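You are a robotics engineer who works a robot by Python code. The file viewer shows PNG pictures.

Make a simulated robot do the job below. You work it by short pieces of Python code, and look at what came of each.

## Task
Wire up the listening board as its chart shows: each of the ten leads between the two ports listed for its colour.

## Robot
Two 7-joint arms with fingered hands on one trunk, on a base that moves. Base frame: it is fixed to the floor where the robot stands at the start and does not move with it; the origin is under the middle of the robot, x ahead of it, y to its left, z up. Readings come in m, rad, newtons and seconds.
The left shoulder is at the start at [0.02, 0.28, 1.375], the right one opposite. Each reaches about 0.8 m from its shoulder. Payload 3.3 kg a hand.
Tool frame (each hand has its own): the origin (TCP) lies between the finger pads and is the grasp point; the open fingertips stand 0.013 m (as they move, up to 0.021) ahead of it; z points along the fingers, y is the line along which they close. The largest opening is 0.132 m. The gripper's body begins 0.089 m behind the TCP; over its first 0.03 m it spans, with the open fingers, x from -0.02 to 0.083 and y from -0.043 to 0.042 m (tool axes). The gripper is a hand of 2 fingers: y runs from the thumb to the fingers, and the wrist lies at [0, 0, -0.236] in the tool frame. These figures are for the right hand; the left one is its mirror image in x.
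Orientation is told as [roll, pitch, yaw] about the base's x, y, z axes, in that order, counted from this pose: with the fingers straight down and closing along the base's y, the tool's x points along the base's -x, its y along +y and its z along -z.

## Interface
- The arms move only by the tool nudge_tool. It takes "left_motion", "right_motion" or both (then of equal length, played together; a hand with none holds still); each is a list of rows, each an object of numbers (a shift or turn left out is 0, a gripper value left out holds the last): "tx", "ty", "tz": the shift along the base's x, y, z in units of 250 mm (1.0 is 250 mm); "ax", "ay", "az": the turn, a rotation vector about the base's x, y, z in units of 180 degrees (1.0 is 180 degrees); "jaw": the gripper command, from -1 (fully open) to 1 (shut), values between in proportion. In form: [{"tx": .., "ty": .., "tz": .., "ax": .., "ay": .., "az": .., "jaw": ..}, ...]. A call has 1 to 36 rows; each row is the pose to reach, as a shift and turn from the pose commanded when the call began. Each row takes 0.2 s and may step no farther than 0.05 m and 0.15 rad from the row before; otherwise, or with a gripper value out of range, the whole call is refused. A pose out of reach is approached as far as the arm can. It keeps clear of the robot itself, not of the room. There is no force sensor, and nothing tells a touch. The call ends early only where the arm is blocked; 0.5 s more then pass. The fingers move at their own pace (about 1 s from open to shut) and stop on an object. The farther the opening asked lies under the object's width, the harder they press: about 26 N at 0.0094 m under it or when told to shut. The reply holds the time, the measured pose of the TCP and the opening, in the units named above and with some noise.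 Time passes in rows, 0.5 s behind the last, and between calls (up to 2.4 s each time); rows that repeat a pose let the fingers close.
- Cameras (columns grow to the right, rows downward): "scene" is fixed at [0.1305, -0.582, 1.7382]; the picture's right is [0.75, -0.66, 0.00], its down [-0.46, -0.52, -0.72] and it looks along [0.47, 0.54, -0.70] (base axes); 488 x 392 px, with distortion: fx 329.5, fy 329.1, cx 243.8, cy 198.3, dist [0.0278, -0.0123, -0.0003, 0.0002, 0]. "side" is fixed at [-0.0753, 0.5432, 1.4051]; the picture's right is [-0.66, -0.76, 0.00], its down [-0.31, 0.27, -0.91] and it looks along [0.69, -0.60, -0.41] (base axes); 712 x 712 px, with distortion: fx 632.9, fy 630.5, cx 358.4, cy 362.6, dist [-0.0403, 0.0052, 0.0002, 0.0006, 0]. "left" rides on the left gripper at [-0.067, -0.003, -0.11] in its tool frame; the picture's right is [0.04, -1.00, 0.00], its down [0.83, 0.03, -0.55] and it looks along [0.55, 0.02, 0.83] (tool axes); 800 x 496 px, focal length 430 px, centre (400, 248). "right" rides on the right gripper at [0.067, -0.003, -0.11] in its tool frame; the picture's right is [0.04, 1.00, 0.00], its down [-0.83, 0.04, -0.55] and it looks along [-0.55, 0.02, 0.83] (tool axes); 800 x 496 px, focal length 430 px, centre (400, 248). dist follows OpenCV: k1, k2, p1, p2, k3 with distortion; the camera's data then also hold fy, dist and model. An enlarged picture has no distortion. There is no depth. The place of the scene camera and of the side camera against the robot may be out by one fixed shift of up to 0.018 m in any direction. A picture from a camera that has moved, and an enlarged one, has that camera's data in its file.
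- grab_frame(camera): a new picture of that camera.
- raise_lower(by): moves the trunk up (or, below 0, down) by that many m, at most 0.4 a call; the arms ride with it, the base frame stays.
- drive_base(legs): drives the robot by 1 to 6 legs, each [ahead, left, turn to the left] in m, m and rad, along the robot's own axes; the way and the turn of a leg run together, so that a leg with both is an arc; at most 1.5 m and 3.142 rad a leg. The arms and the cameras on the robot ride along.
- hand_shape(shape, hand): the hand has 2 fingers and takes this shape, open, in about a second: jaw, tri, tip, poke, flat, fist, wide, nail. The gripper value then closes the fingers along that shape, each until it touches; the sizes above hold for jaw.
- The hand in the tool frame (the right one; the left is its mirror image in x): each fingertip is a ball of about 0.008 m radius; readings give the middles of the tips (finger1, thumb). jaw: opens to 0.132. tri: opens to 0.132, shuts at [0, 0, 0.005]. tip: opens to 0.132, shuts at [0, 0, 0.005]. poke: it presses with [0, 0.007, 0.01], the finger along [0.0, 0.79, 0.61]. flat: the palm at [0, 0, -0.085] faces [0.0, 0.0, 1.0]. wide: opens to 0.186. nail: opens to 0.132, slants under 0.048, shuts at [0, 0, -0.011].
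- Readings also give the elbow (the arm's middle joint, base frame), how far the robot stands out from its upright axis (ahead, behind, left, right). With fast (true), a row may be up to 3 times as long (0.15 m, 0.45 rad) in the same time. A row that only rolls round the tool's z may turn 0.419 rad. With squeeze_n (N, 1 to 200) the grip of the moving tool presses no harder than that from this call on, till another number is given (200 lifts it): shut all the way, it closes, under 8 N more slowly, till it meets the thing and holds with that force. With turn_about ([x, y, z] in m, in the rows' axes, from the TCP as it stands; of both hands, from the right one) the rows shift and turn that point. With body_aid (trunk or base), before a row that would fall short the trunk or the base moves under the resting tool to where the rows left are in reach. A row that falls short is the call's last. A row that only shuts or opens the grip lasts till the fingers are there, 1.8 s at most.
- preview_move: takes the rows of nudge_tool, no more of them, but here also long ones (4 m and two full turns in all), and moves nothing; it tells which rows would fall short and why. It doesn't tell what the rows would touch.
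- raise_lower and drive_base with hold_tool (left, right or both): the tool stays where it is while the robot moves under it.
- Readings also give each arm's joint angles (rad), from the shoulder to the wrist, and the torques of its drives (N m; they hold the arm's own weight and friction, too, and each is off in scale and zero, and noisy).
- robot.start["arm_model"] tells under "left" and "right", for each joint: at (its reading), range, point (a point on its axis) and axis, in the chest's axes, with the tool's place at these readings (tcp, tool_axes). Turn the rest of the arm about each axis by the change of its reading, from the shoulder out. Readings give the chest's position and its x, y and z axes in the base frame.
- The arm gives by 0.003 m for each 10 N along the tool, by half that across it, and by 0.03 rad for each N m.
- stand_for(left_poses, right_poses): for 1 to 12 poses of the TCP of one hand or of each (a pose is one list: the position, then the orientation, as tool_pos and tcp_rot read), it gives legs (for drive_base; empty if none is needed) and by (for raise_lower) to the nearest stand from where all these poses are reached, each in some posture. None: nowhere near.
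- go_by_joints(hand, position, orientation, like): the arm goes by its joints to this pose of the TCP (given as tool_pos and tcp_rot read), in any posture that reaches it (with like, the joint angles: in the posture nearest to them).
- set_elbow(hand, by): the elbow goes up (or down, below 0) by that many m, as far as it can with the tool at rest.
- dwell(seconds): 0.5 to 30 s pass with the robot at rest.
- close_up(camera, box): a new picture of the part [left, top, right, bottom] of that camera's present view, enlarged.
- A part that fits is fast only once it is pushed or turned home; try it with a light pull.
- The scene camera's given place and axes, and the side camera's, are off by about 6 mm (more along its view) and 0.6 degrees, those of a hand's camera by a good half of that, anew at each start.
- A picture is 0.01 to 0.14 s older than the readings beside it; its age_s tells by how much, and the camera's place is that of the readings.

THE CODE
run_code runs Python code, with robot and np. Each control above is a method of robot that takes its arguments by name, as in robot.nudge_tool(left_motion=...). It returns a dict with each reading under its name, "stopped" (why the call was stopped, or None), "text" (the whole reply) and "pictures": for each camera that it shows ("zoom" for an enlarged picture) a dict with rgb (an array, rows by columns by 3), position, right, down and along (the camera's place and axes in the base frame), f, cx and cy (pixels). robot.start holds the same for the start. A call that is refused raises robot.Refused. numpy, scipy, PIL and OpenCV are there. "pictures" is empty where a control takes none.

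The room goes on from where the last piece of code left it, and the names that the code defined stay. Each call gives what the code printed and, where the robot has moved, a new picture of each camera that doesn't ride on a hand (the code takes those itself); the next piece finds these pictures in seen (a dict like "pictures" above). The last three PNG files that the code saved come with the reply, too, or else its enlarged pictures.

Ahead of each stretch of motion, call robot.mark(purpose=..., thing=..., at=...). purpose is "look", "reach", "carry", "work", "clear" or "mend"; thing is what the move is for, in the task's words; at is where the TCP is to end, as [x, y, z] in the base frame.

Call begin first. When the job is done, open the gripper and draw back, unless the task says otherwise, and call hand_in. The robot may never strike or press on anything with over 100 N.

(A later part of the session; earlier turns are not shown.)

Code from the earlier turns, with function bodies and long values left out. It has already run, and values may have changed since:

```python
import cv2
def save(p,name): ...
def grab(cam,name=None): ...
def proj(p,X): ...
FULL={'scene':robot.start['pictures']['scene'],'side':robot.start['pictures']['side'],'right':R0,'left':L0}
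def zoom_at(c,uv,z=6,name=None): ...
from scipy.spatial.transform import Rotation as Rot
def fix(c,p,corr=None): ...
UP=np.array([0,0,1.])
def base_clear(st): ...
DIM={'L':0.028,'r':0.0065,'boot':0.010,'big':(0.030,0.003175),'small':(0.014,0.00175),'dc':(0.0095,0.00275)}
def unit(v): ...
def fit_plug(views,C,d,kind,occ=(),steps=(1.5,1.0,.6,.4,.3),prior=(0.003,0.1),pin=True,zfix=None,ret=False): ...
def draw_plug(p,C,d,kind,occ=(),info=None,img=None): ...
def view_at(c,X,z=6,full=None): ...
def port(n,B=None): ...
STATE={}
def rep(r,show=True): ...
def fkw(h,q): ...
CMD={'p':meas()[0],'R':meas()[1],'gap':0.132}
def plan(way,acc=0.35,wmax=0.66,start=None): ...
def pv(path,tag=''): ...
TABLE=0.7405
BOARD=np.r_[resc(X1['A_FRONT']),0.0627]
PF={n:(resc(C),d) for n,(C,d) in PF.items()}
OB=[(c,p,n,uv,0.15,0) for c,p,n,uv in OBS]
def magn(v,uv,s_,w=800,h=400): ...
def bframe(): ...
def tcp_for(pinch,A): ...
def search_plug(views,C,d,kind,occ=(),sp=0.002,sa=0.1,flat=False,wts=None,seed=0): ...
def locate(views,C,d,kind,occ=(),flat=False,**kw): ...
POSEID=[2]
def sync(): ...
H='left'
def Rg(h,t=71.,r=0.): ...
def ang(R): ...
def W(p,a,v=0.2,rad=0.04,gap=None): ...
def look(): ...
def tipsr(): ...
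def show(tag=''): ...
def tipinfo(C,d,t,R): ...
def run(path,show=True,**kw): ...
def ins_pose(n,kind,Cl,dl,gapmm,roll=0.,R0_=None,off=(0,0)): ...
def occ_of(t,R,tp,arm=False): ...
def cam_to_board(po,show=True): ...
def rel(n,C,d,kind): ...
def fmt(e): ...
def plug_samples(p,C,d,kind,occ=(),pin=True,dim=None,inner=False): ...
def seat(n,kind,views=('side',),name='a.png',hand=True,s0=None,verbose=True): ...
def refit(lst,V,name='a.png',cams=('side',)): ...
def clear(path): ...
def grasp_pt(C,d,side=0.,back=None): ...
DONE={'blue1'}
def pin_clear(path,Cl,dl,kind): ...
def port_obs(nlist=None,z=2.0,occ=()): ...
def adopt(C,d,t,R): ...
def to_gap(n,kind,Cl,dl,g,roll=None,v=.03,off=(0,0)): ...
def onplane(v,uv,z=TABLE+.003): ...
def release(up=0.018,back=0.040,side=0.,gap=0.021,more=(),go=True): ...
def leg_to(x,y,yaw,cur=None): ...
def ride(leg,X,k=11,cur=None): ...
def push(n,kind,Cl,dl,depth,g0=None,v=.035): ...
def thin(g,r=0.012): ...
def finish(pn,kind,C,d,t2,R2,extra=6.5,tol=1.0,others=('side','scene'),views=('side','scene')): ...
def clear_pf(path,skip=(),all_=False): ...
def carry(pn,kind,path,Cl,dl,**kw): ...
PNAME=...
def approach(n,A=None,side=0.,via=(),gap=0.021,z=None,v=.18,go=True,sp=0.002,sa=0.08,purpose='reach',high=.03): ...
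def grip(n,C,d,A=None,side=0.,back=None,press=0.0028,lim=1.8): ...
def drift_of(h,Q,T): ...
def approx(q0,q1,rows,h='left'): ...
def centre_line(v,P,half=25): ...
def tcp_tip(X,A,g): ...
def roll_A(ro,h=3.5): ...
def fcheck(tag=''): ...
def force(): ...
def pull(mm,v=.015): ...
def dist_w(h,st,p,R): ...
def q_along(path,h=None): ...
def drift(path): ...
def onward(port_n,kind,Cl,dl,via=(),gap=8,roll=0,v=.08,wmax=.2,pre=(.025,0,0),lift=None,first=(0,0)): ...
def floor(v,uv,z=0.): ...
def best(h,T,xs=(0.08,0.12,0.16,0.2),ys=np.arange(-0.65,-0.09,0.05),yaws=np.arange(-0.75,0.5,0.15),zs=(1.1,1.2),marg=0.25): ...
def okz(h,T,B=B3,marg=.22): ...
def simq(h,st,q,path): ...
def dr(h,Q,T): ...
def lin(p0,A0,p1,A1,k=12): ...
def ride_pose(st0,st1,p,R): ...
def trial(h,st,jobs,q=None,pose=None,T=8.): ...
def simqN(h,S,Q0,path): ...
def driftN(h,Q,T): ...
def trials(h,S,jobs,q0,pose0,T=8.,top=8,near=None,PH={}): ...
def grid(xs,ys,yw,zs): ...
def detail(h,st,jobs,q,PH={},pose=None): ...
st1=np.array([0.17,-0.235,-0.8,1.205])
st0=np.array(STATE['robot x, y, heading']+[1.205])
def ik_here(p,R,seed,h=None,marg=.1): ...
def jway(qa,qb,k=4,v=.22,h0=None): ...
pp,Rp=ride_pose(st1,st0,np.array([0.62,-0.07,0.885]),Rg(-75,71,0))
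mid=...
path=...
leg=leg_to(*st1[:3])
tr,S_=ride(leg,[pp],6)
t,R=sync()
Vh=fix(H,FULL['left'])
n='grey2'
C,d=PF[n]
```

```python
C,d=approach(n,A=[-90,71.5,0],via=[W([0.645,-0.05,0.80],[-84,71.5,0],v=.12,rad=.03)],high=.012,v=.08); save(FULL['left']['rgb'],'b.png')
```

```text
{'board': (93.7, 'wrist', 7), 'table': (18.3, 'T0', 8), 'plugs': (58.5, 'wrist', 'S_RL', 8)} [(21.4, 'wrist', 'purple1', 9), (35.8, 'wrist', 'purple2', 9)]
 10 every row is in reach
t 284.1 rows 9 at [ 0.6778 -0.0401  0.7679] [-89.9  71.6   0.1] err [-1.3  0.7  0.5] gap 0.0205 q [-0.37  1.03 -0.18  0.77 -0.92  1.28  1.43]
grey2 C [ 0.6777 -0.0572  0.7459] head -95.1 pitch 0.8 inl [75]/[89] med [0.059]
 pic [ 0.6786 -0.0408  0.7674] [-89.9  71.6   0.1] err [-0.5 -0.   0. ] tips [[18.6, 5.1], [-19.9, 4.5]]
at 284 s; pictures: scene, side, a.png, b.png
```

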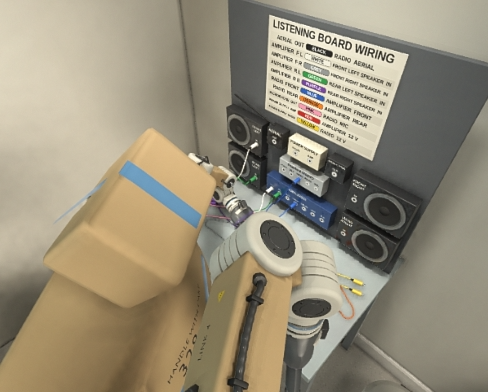

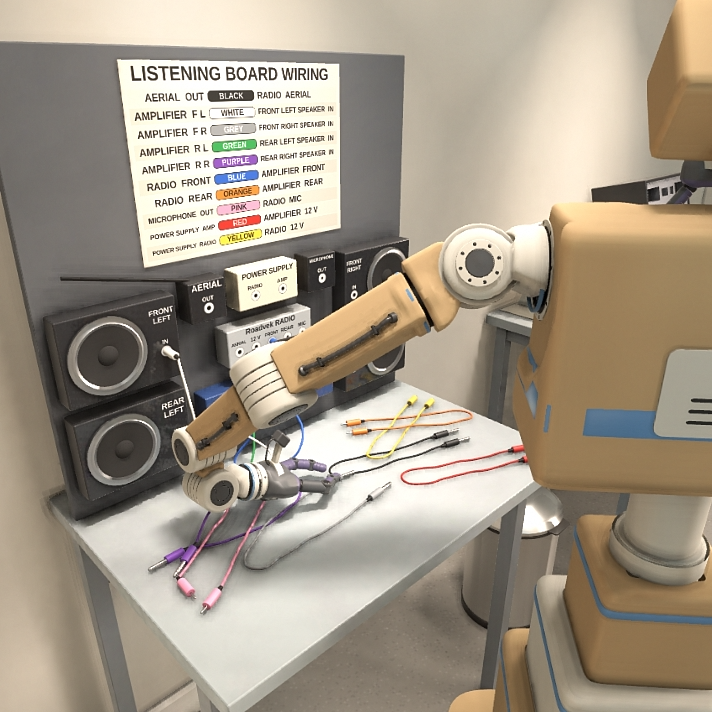

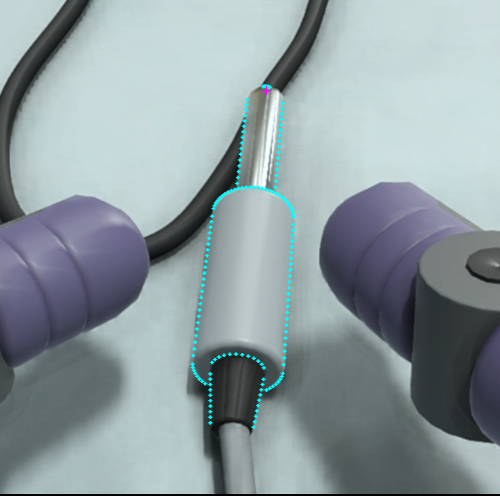

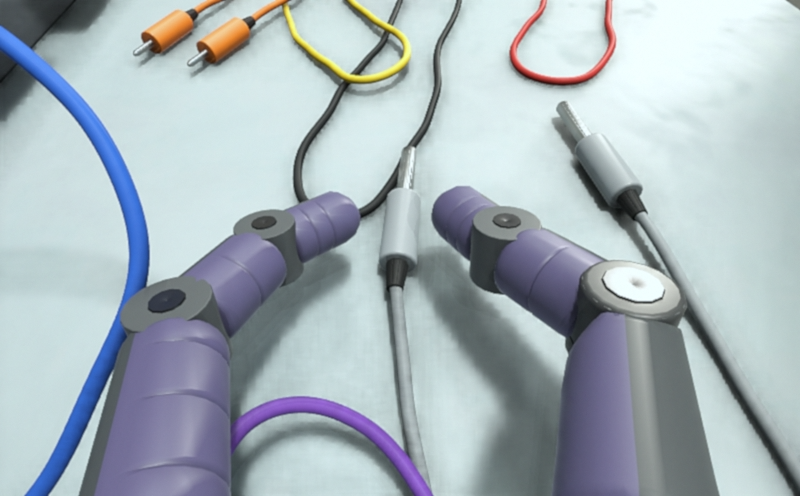

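```python
Cl,dl=grip(n,C,d,A=[-92,71.5,0],back=.007); print(Cl,dl)
pn='A_FR'; kind='big'
path,ok=onward(pn,kind,Cl,dl,via=[([0.675,-0.085,0.835],.15),([0.715,-0.16,0.865],.75)],v=.07,wmax=.22,lift=.03,pre=(.022,0,.004))
```

```text
t 285.2 rows 4 at [ 0.6795 -0.0468  0.7498] [-92.   71.9  -0.1] err [ 0.4 -1.4  3.2] gap 0.021 q [-0.19  1.02 -0.49  0.65 -0.7   1.4   1.58]
down C [ 0.6779 -0.0591  0.7471] head -95.2 pitch 0.9 inl [87]/[99] med [0.051]
tip along -7.0 radial 20.3 up 0.7; tip along -5.1 radial 18.3 up 2.2; 
pad above axis 1.4 pad above table by pose 9.1 8.9
t 286.8 rows 2 at [ 0.679  -0.0469  0.7496] [-92.2  71.9  -0.4] err [-0.1 -1.5  3. ] gap 0.0028 q [-0.19  1.02 -0.5   0.65 -0.69  1.41  1.58]
held C [ 0.677  -0.0581  0.7468] head -90.2 pitch 1.3 inl [87]/[95] med [0.043]
tip along -3.8 radial 12.4 up 1.1; tip along -4.3 radial 13.0 up 1.5; 
[-0.00026042 -0.00203243  0.01073666] [-0.33120755  0.03211055  0.94301138]
43 {'board': (50.0, 'F0', 40), 'table': (26.8, 'T0', 0), 'plugs': (52.7, 'wrist', 'S_RL', 0)} pin (4.8, 42) seated (60.0, 'F1', 'A_FRONT', 1) drift (0.121, 0.471, array([-0.12, -0.33,  0.31,  1.96,  0.55, -0.33,  1.25]))
 22 every row is in reach
at 288 s; pictures: scene, side, b.png
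```

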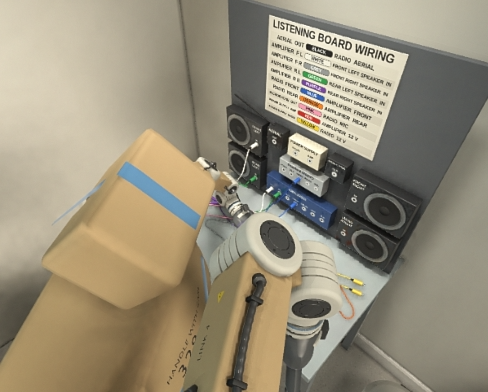

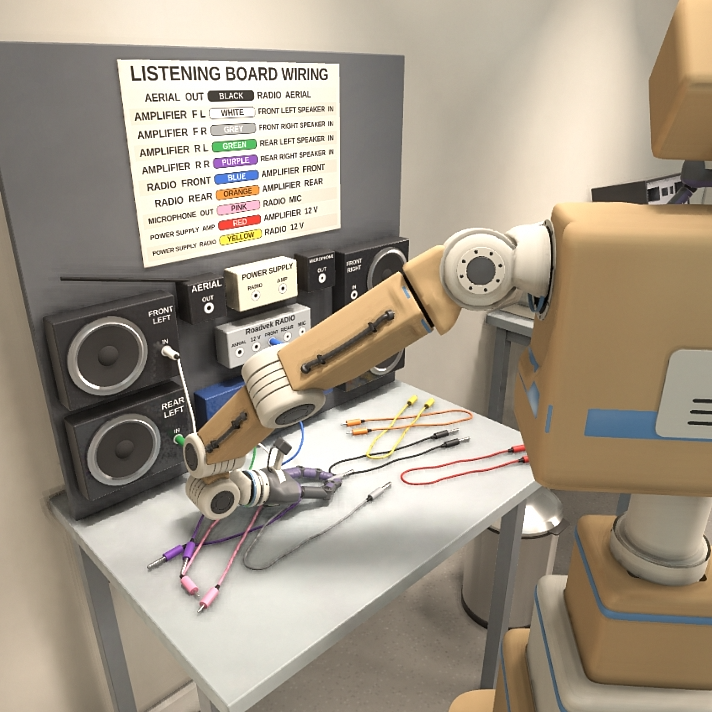

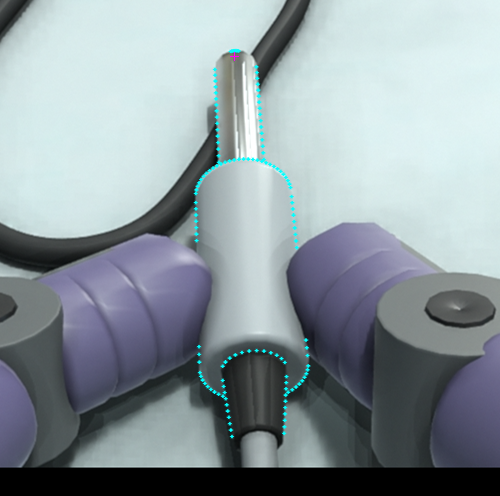

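```python
def retime(way,wj=.45,v=.1,wr=.5,acc=.25):
    dense=plan([dict(w,v=.025) for w in way],acc=5,wmax=.66); dense=[(CMD['p'],CMD['R'],CMD['gap'])]+dense; Q=q_along(dense[1:])
    Q[0]=ik_here(dense[0][0],dense[0][1],Q[0],marg=.03)[0]
    from scipy.ndimage import gaussian_filter1d
    P=np.array([x[0] for x in dense]); Rs=Rot.from_matrix([x[1] for x in dense]); dp=np.linalg.norm(np.diff(P,axis=0),axis=1); da=(Rs[1:]*Rs[:-1].inv()).magnitude()
    dq=gaussian_filter1d(np.linalg.norm(np.diff(Q,axis=0)*[1,1,1,1,.7,.8,.3],axis=1),1.); ds=np.maximum(dp,.1*da)+1e-7
    vv=ds/np.max([dq/wj,dp/v,da/wr],0); vv=np.r_[.008,np.minimum(vv[1:],vv[:-1]),.006]; rem=np.r_[np.cumsum(ds[::-1])[::-1],0]; vv=np.where(rem<.02,np.minimum(vv,.05),vv)
    for i in range(1,len(vv)): vv[i]=min(vv[i],np.sqrt(vv[i-1]**2+2*acc*ds[i-1]))
    for i in range(len(vv)-2,-1,-1): vv[i]=min(vv[i],np.sqrt(vv[i+1]**2+2*acc*ds[i]))
    t=np.r_[0,np.cumsum(ds/((vv[1:]+vv[:-1])/2))]; k=int(np.ceil(t[-1]/.2)); ts=np.arange(1,k+1)*t[-1]/k; ts[-1]=t[-1]
    from scipy.spatial.transform import Slerp
    Rn=Slerp(t,Rs)(np.minimum(ts,t[-1])).as_matrix(); G=np.interp(ts,t,[x[2] for x in dense])
    return [(np.array([np.interp(s,t,P[:,j]) for j in range(3)]),Rn[i],G[i]) for i,s in enumerate(ts)]
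def onward(port_n,kind,Cl,dl,via=(),gap=8,roll=0,v=.1,wj=.45,pre=(.025,0,0),lift=None,first=(0,0),rows=None,prev=True):
    b,M=bframe(); t,R=CMD['p'],CMD['R']; R0=Rot.from_rotvec(np.radians(roll)*M[0]).as_matrix()@Rg(np.degrees(BOARD[3]),71,0)
    pi,Ri=ins_pose(port_n,kind,Cl,dl,gap,R0_=R0); Ai=ang(Ri); A0=ang(R); Ai[0]=A0[0]+(Ai[0]-A0[0]+180)%360-180
    way=[] if lift is None else [W(t+[0,0,.007],A0,rad=.003),W(t+[first[0],first[1],lift],A0,rad=.02)]
    way+=[W(p_,A0+(Ai-A0)*np.array(f),rad=.05) for p_,f in via]+[W(pi-pre[0]*M[0]+pre[1]*M[1]+pre[2]*M[2],Ai,rad=.02),W(pi,Ai)]
    path=retime(way,wj=wj,v=v)
    while rows and len(path)>rows: wj*=1.03; v*=1.01; path=retime(way,wj=wj,v=v)
    pe,Re=ins_pose(port_n,kind,Cl,dl,-DIM[kind][0]*1000,R0_=Ri)
    print(len(path),clear(path[2:]),'pin',pin_clear(path,Cl,dl,kind),'seated',clear([(pe,Re,.013),(pe,Re,.021)]).get('plugs'),'drift',drift(path))
    k=int(np.ceil(len(path)/35)); ok=pv(path[::-1][::k][::-1]+[(pe+.007*M[0],Re,0.0)]) if prev else None; return path,ok
for via in ([([0.675,-0.085,0.835],.15),([0.715,-0.16,0.865],.75)],[([0.68,-0.075,0.81],.2),([0.715,-0.15,0.85],.75)],[([0.67,-0.08,0.80],.3),([0.71,-0.15,0.85],.8)]):
    path,ok=onward(pn,kind,Cl,dl,via=via,lift=.022,pre=(.022,0,.004),prev=False)
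```

```text
57 {'board': (50.0, 'F0', 54), 'table': (12.0, 'T0', 0), 'plugs': (50.3, 'wrist', 'S_RL', 0)} pin (4.8, 56) seated (60.0, 'F1', 'A_FRONT', 1) drift (0.06, 0.228, array([-0.12, -0.34,  0.31,  1.96,  0.55, -0.33,  1.25]))
56 {'board': (50.0, 'F0', 53), 'table': (11.6, 'T0', 0), 'plugs': (50.3, 'wrist', 'S_RL', 0)} pin (4.8, 55) seated (60.0, 'F1', 'A_FRONT', 1) drift (0.066, 0.229, array([-0.12, -0.34,  0.31,  1.96,  0.55, -0.33,  1.25]))
56 {'board': (50.0, 'F0', 53), 'table': (11.6, 'T0', 0), 'plugs': (50.3, 'wrist', 'S_RL', 0)} pin (4.8, 55) seated (60.0, 'F1', 'A_FRONT', 1) drift (0.073, 0.23, array([-0.12, -0.34,  0.31,  1.96,  0.55, -0.33,  1.25]))
at 288 s; pictures: none, as the robot has not moved
```

```python
path,ok=onward(pn,kind,Cl,dl,via=[([0.675,-0.085,0.835],.15),([0.715,-0.16,0.865],.75)],lift=.022,pre=(.022,0,.004),rows=36); assert ok
C,d,t2,R2,e1=carry(pn,kind,path,Cl,dl)
```

```text
36 {'board': (50.0, 'F0', 33), 'table': (18.8, 'T0', 0), 'plugs': (51.8, 'wrist', 'S_RL', 0)} pin (4.8, 35) seated (60.0, 'F1', 'A_FRONT', 1) drift (0.095, 0.378, array([-0.12, -0.34,  0.31,  1.96,  0.55, -0.33,  1.25]))
 19 every row is in reach
t 295.7 rows 36 at [ 0.7913 -0.174   0.8453] [ 1.7 70.6 -0. ] err [ 0.7 -2.7 -0.4] gap 0.0041 q [-0.18 -0.15  0.09  1.96  0.78 -0.38  1.35]
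ports ['A_REAR', 'A_RR', 'A_FR', 'S_RR'] cam shift [ 0.3  0.1  0.2  0.3 -0.1 -1.3] rms 0.4
hand only: gap 7.5 left -4.40 up -0.40 yaw -3.1 pitch 2.7 [99] [103]
joint:     gap 7.8 left -4.39 up -0.26 yaw -3.0 pitch 2.4 [86, 44, 35] [90, 55, 73] [0.038, 0.041, 0.124]
tip along -4.2 radial 11.2 up 2.4; tip along -5.4 radial 12.7 up 3.1;
at 296 s; pictures: scene, side, a.png
```

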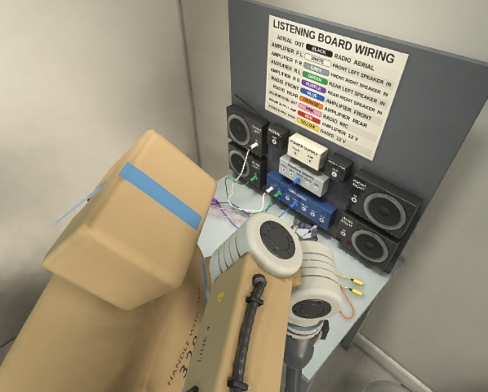

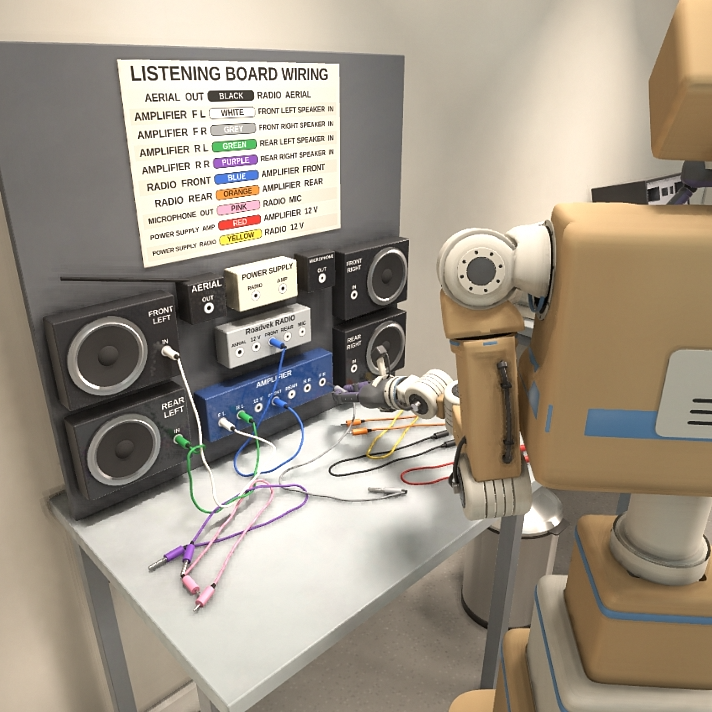

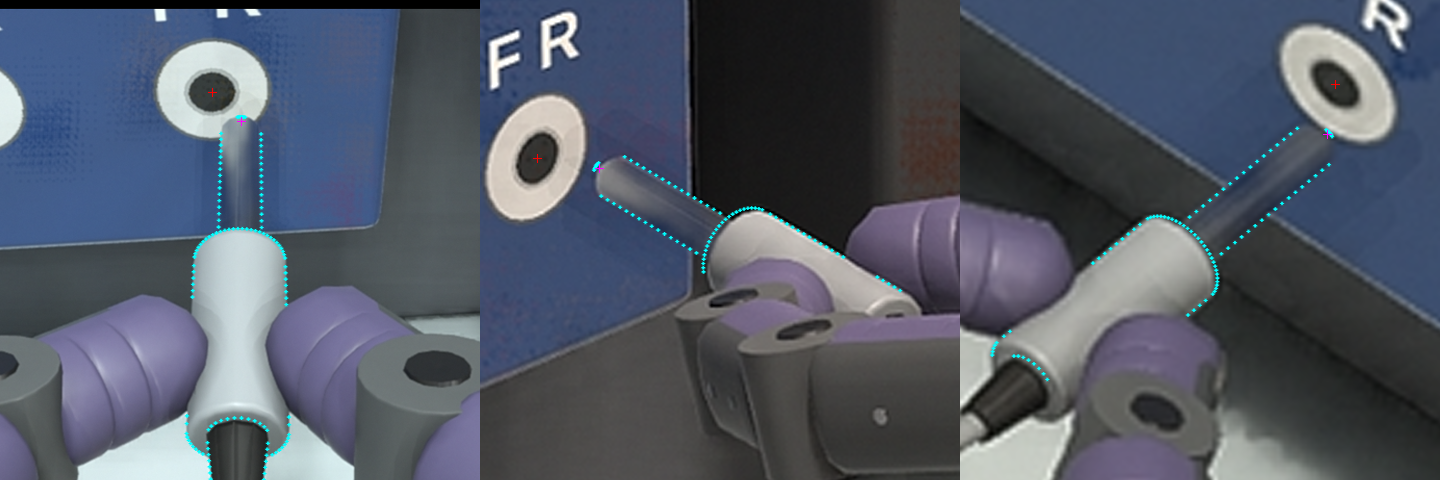

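```python
def at_port(n,kind,Cl,dl,others=('side','scene'),name='a.png',pin=True,keep=True,sp=0.0015,sa=0.06):
    p,t,R=look(); occ=occ_of(t,R,tipsr()); po=port_obs(occ=occ)
    mv,x=cam_to_board(po) if len(po) else (lambda v:v,np.zeros(6))
    if keep and len(po)>=3:
        POSEID[0]+=1; OB.extend([(H,c_,m,uv,0.4,POSEID[0]) for c_,m,uv in po])
    Rx=Rot.from_rotvec(x[3:]).as_matrix(); c0=fix(H,p)['position']; t2=c0+x[:3]+Rx@(t-c0); R2=Rx@R
    v=mv(view_at(H,t+R@(Cl+(DIM[kind][0]-.004)/2*dl),2.7 if kind!='big' else 2.3)); occ=occ_of(t2,R2,tipsr(),True)
    C,d,info=locate([v],t2+R2@Cl,R2@dl,kind,occ[:6],sp=sp,sa=sa); print('hand only:',fmt(rel(n,C,d,kind)),info['inl'],info['n']); e1=(C,d)
    if info['inl'][0]<40: print('FEW INLIERS, gap',STATE[H+'_finger_gap'])
    vw=[v]
    for c in others:
        w=view_at(c,C+.012*d,6)
        if len(plug_samples(w,C,d,kind,occ)[0])>=8: vw.append(w)
    if len(vw)>1:
        cand=[]; u=unit(C-v['position']); lat=unit(np.cross(u,d))
        for dz,dp in ((0,0),(-.0012,0),(-.0008,.04),(-.0008,-.04),(.001,0)):
            C0=C+dz*u; d0=Rot.from_rotvec(dp*lat).apply(d); C1,d1=search_plug(vw,C0,d0,kind,occ,sp=0.0006,sa=0.02); C1,d1,inf=fit_plug(vw,C1,d1,kind,occ,steps=(.5,.4,.3,.3),prior=(0.002,0.05))
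            cand.append((sum(inf['inl']),C1,d1,inf))
        cand.sort(key=lambda z:-z[0]); _,C,d,info=cand[0]; print('joint:    ',fmt(rel(n,C,d,kind)),info['inl'],info['n'],info['med'],'| others',[(z[0],rel(n,z[1],z[2],kind)[[0,2,4]].round(1).tolist()) for z in cand[1:3]])
    tipinfo(C,d,t2,R2); ims=[]
    for w in vw:
        sc=w['f']/np.linalg.norm(C-w['position'])/1000; m=magn(w,proj(w,C+(DIM[kind][0]/2+.004)*d),(8.5 if kind!='big' else 7.5)/sc,480,480); im=draw_plug(m,C,d,kind,occ)
        q=proj(m,port(n)); cv2.drawMarker(im,(int(q[0]),int(q[1])),(255,0,0),cv2.MARKER_CROSS,8,1); ims.append(im)
    save(np.hstack(ims),name); return C,d,t2,R2,e1
C,d,t2,R2,e1=at_port(pn,kind,Cl,dl,sa=.1,keep=False)
```

```text
ports ['A_REAR', 'A_RR', 'A_FR', 'S_RR'] cam shift [ 0.3  0.1  0.2  0.3 -0.1 -1.3] rms 0.4
hand only: gap 7.4 left -4.43 up -0.46 yaw -3.1 pitch 2.7 [93] [97]
joint:     gap 7.8 left -4.42 up -0.28 yaw -3.1 pitch 2.4 [93, 44, 41] [95, 51, 73] [0.034, 0.05, 0.097] | others [(176, [7.8, -0.3, 2.4]), (176, [7.8, -0.3, 2.4])]
tip along -4.2 radial 11.2 up 2.4; tip along -5.4 radial 12.7 up 3.1;
at 296 s; pictures: a.png
```

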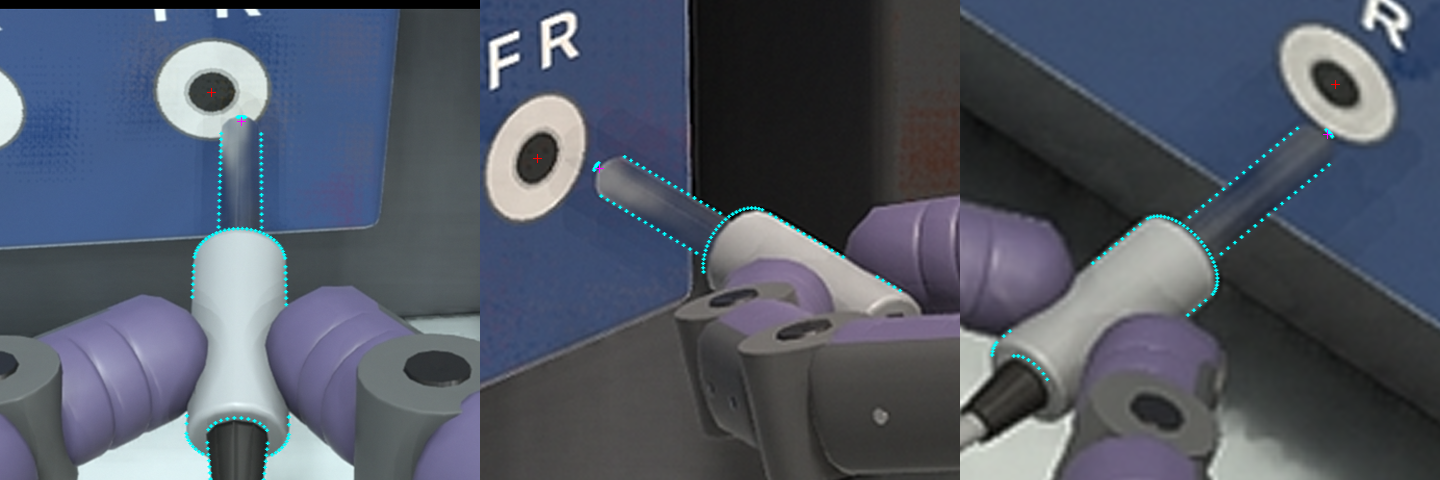

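```python
Cl,dl,ok=finish(pn,kind,C,d,t2,R2,extra=7.5)
```

```text
{'board': (44.3, 'T0', 3), 'table': (96.0, 'T0', 0), 'plugs': (77.5, 'F1', 'A_FRONT', 3)}
t 297.6 rows 4 at [ 0.7962 -0.1707  0.8468] [ 4.7 68.2 -0.1] err [-0.2  1.8 -0.4] gap 0.0041 q [-0.11 -0.18  0.11  1.96  0.85 -0.42  1.27]
ports ['A_REAR', 'A_RR', 'A_FR', 'S_RR'] cam shift [ 0.3 -0.6 -1.4  1.6  0.2 -0.9] rms 1.1
hand only: gap 2.2 left 1.08 up -0.95 yaw 0.0 pitch 0.6 [97] [105]
joint:     gap 2.5 left 1.08 up -1.02 yaw 0.1 pitch -0.0 [91, 54, 48] [99, 69, 99] [0.031, 0.044, 0.126] | others [(192, [2.5, -1.0, -0.0]), (191, [2.5, -1.0, -0.1])]
tip along -4.2 radial 11.2 up 2.5; tip along -5.5 radial 12.7 up 3.3; 
tip changed in hand by 0.07
NOT PUSHED
at 298 s; pictures: scene, side, b.png
```

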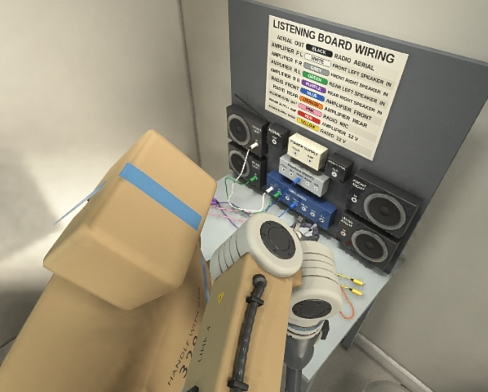

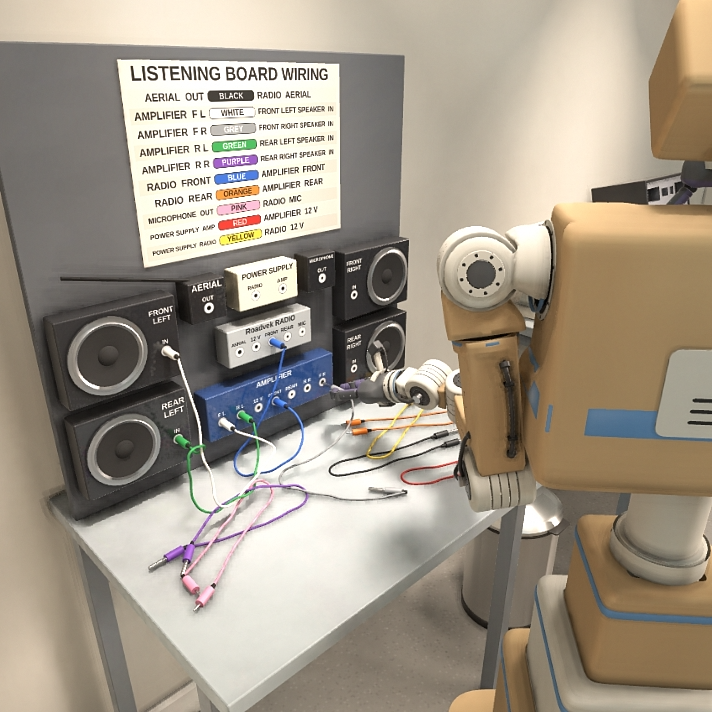

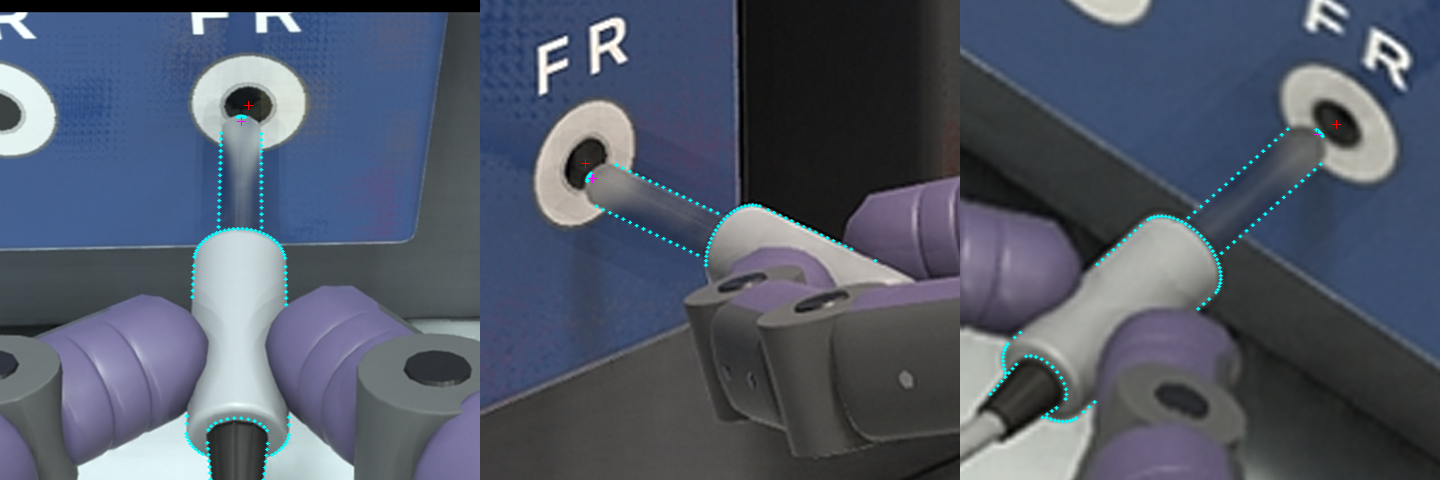

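```python
import inspect,time
robot.mark(purpose='carry',thing=f'grey lead to port {PNAME[pn]}',at=[float(x) for x in ins_pose(pn,kind,Cl,dl,-DIM[kind][0]*1000,R0_=CMD['R'])[0]])
to_gap(pn,kind,Cl,dl,1.5)
for c in ('side','scene'): FULL[c]=grab(c)
C,d,t2,R2,e1=at_port(pn,kind,Cl,dl,name='b.png',sp=0.001,sa=0.04); print(rel(pn,C,d,kind))
Cl2,dl2=(C-t2)@R2,d@R2; print(np.linalg.norm((Cl2+dl2*(.015+DIM[kind][0]))-(Cl+dl*(.015+DIM[kind][0])))*1000)
```

```text
{'board': (43.3, 'T0', 0), 'table': (97.9, 'T0', 0), 'plugs': (77.1, 'F1', 'A_FRONT', 0)}
t 298.1 rows 1 at [ 0.7979 -0.171   0.8489] [ 4.8 68.2 -0.1] err [0.6 1.4 1.6] gap 0.0041 q [-0.1  -0.18  0.11  1.96  0.85 -0.43  1.26]
ports ['A_REAR', 'A_RR', 'S_RR'] cam shift [-0.2 -0.4 -0.4  1.6  0.1 -0.6] rms 0.2
hand only: gap 0.2 left 0.32 up 0.64 yaw -0.1 pitch 0.8 [87] [98]
joint:     gap 0.4 left 0.36 up 0.00 yaw -0.0 pitch -0.4 [86, 41, 45] [90, 55, 96] [0.048, 0.069, 0.124] | others [(168, [0.4, 0.0, -0.4]), (165, [0.3, 0.0, -0.3])]
tip along -4.4 radial 11.3 up 2.7; tip along -5.7 radial 12.8 up 3.4; 
[ 0.36714776  0.35624512  0.00425781 -0.02744656 -0.37599522]
0.5850376113813595
at 298 s; pictures: scene, side, b.png
```

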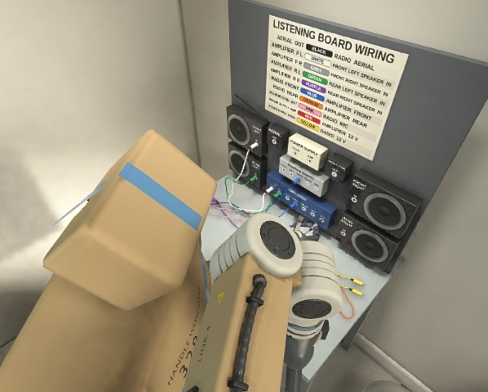

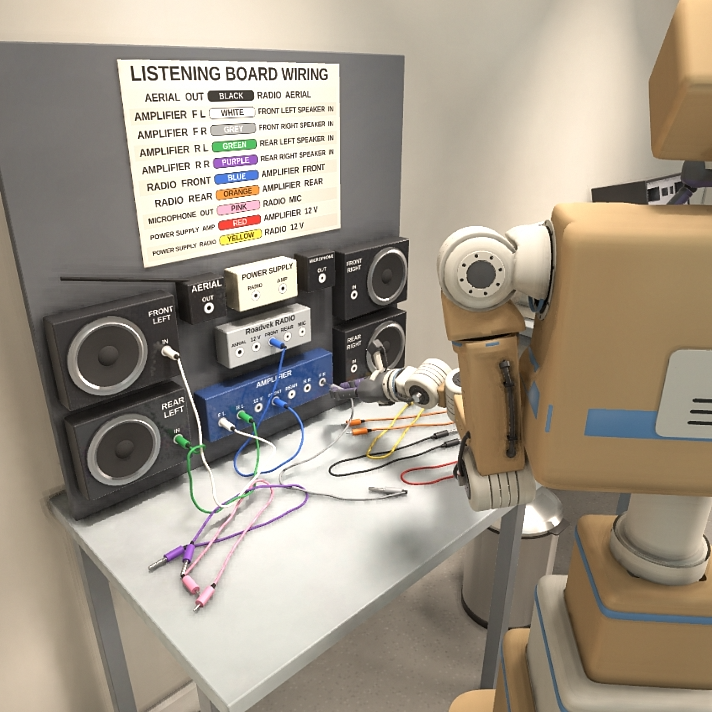

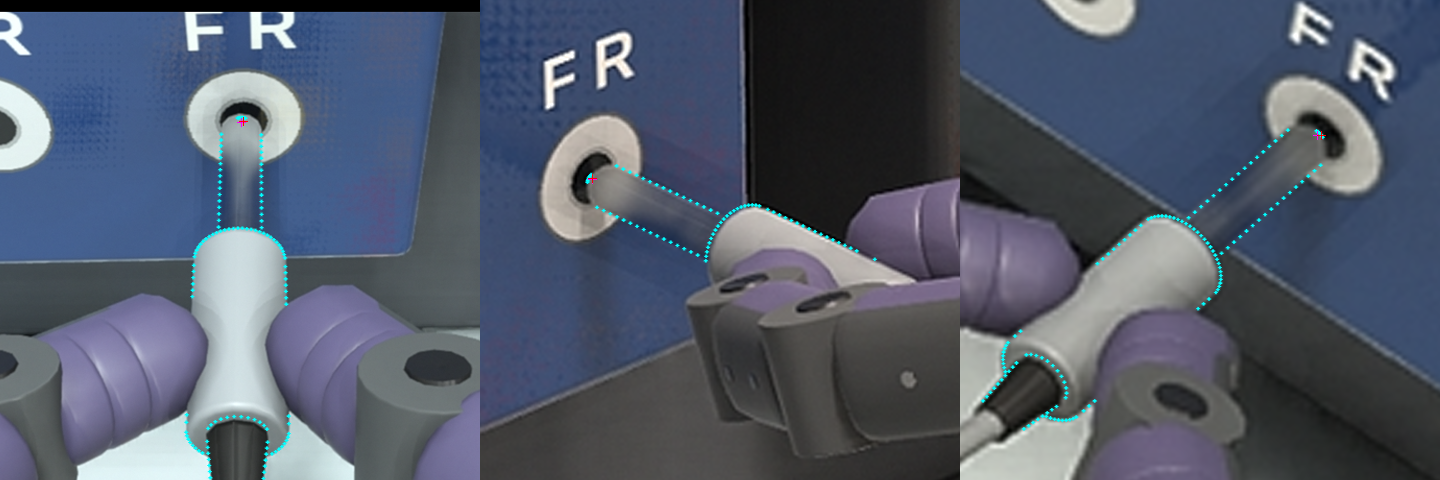

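```python
Cl,dl=adopt(C,d,t2,R2)
robot.mark(purpose='work',thing='push grey plug into its port',at=[float(x) for x in ins_pose(pn,kind,Cl,dl,-30,R0_=R2)[0]])
push(pn,kind,Cl,dl,37.5); seat(pn,kind,views=('side','scene')); show()
path=release(go=False)
```

```text
{'board': (4.5, 'T0', 7), 'table': (98.1, 'T0', 0), 'plugs': (64.0, 'F1', 'A_FRONT', 7)}
t 300.1 rows 8 at [ 0.8325 -0.1704  0.8493] [ 4.8 68.1 -0. ] err [-3.5 -0.4  1.9] gap 0.0049 q [-0.02 -0.12  0.17  1.87  0.81 -0.48  1.31]
A_FR stands out by mm [-0.2, 8.8, -1.5]
 pic [ 0.83   -0.1713  0.848 ] [ 4.8 68.  -0. ] err [-6.  -1.3  0.6] tips [[8.7, 5.3], [-12.3, 4.3]]
lag 4.8 {'board': (8.5, 'T0', 0), 'table': (98.1, 'T0', 0), 'plugs': (63.6, 'F1', 'A_FRONT', 0)}
at 300 s; pictures: scene, side, a.png
```

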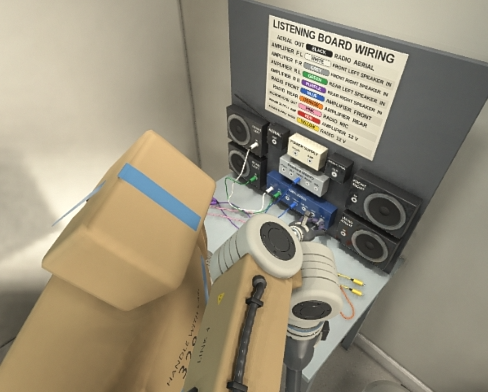

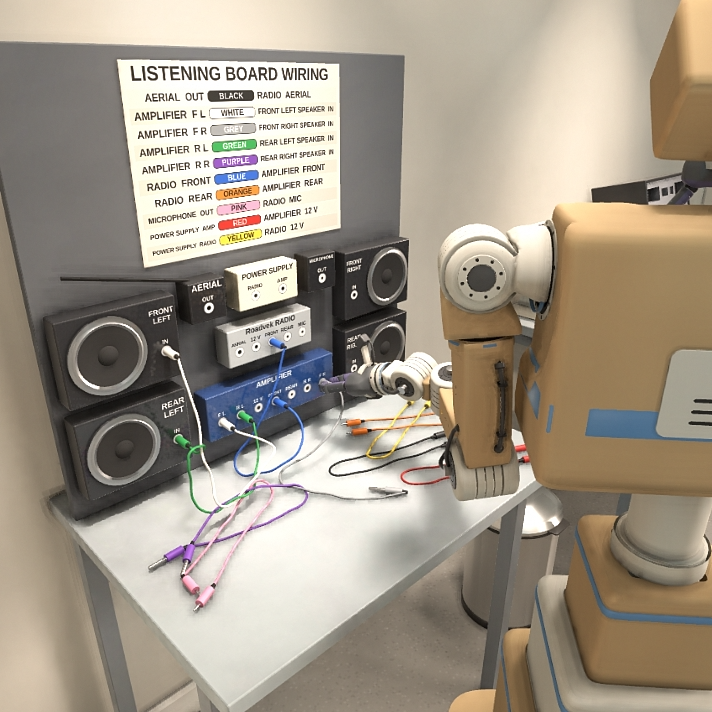

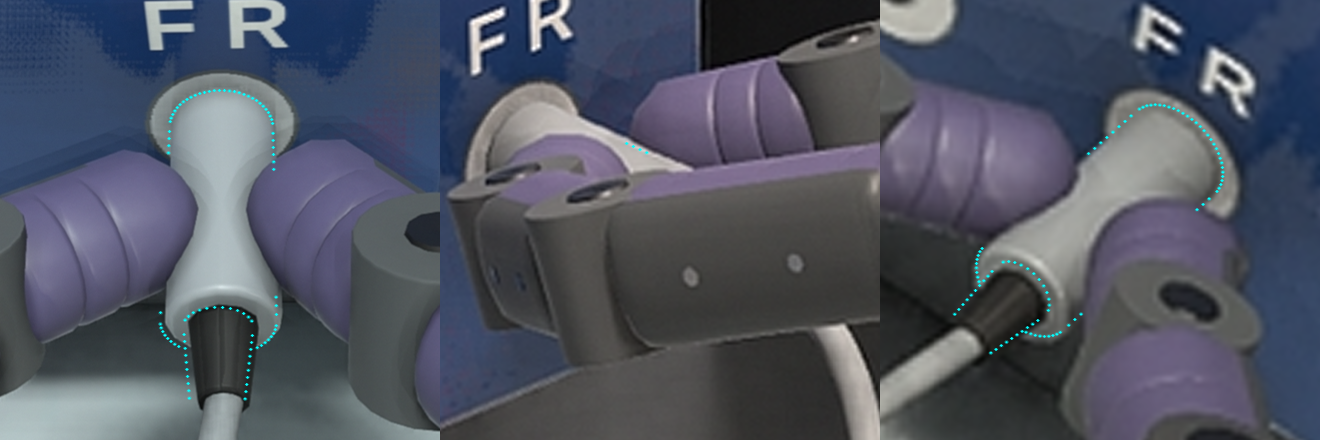

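```python
DONE.add('grey2')
for c in ('side','scene'): FULL[c]=grab(c)
V=zoom_at('side',np.array([0.62,-0.08,TABLE]),3.5) if False else None
```

```text
(c, uv, z=6, name=None)
at 300 s; pictures: none, as the robot has not moved
```

```python
V=fix('side',zoom_at('side',(385,490),6)); save(V,'a.png')
V2=fix('side',zoom_at('side',(300,490),2.2)); save(V2,'b.png')
print(V['rgb'].shape)
```

```text
(712, 712, 3)
at 300 s; pictures: a.png, b.png
```

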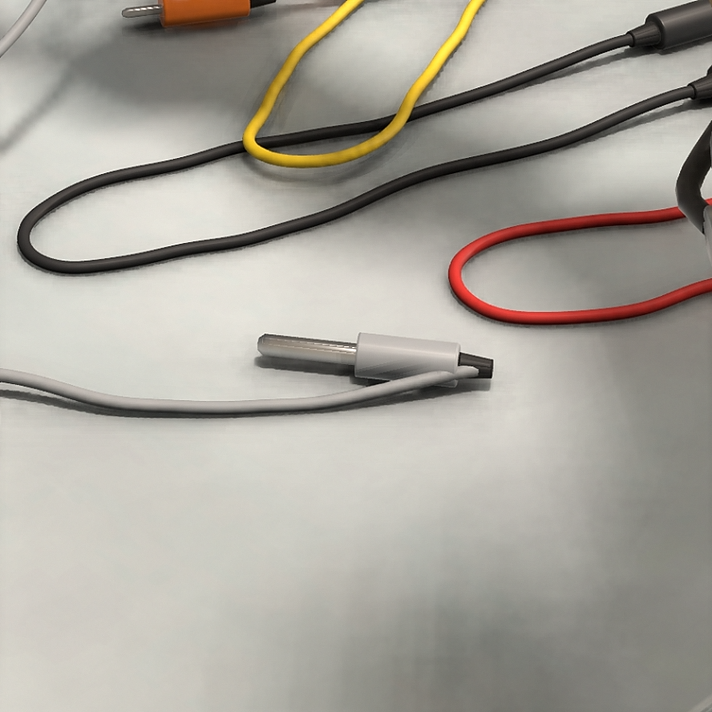

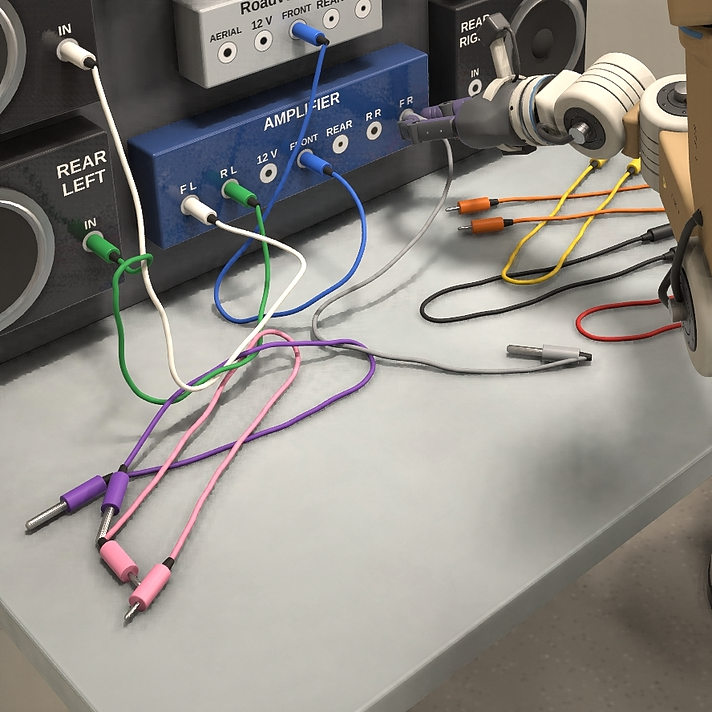

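```python
refit([('grey1',(408,360),(260,345))],V,name='a.png')
C,d=PF['grey1']; s_=np.cross(UP,d)
for uv in [(478,371),(440,378),(400,388),(350,398),(300,404),(200,407),(120,403),(50,390),(0,376)]:
    P=onplane(V,uv,TABLE+.003); P2=onplane(V,uv,TABLE+.007); print(uv,P.round(3),'along',round((P-C)@d*1000,1),'left',round((P-C)@s_*1000,1),'| z7',round((P2-C)@d*1000,1),round((P2-C)@s_*1000,1))
for uv in [(400,366),(360,355),(325,343),(315,325),(330,300),(370,277),(410,250),(440,210),(450,165)]:
    print(uv,onplane(V2,uv).round(3))
print('purple')
for uv in [(130,470),(200,457),(280,428),(340,397),(372,372),(365,348),(320,343),(280,345),(230,362),(180,400),(150,435),(125,468)]:
    print(uv,onplane(V2,uv).round(3))
V3=fix('side',zoom_at('side',(280,487),6)); save(V3,'b.png')
```

```text
grey1 C [ 0.5825 -0.1159  0.7459] head 38.8 pitch -0.1 inl [106]/[126] med [0.041] off face 0.268
(478, 371) [ 0.568 -0.131  0.742] along -20.6 left -3.1 | z7 -21.1 2.4
(440, 378) [ 0.573 -0.12   0.742] along -10.0 left 2.4 | z7 -10.6 7.9
(400, 388) [ 0.577 -0.108  0.742] along 0.9 left 9.4 | z7 0.3 14.9
(350, 398) [ 0.583 -0.094  0.742] along 14.6 left 17.0 | z7 13.9 22.4
(300, 404) [ 0.59  -0.081  0.742] along 28.5 left 22.5 | z7 27.7 27.9
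(200, 407) [ 0.608 -0.057  0.742] along 56.8 left 29.4 | z7 55.9 34.7
(120, 403) [ 0.625 -0.041  0.742] along 80.1 left 31.8 | z7 78.9 37.2
(50, 390) [ 0.643 -0.029  0.742] along 101.4 left 29.5 | z7 100.2 34.9
(0, 376) [ 0.658 -0.022  0.742] along 117.4 left 25.6 | z7 116.0 31.0
(400, 366) [ 0.658 -0.009  0.742]
(360, 355) [0.691 0.007 0.742]
(325, 343) [0.724 0.019 0.742]
(315, 325) [0.751 0.011 0.742]
(330, 300) [ 0.774 -0.021  0.742]
(370, 277) [ 0.781 -0.069  0.742]
(410, 250) [ 0.794 -0.125  0.742]
(440, 210) [ 0.833 -0.192  0.742]
(450, 165) [ 0.899 -0.259  0.742]
purple
(130, 470) [0.686 0.216 0.742]
(200, 457) [0.666 0.17  0.742]
(280, 428) [0.656 0.107 0.742]
(340, 397) [0.657 0.051 0.742]
(372, 372) [0.667 0.013 0.742]
(365, 348) [ 0.697 -0.002  0.742]
(320, 343) [0.726 0.022 0.742]
(280, 345) [0.746 0.049 0.742]
(230, 362) [0.752 0.092 0.742]
(180, 400) [0.735 0.148 0.742]
(150, 435) [0.712 0.186 0.742]
(125, 468) [0.69  0.217 0.742]
at 300 s; pictures: a.png, b.png
```

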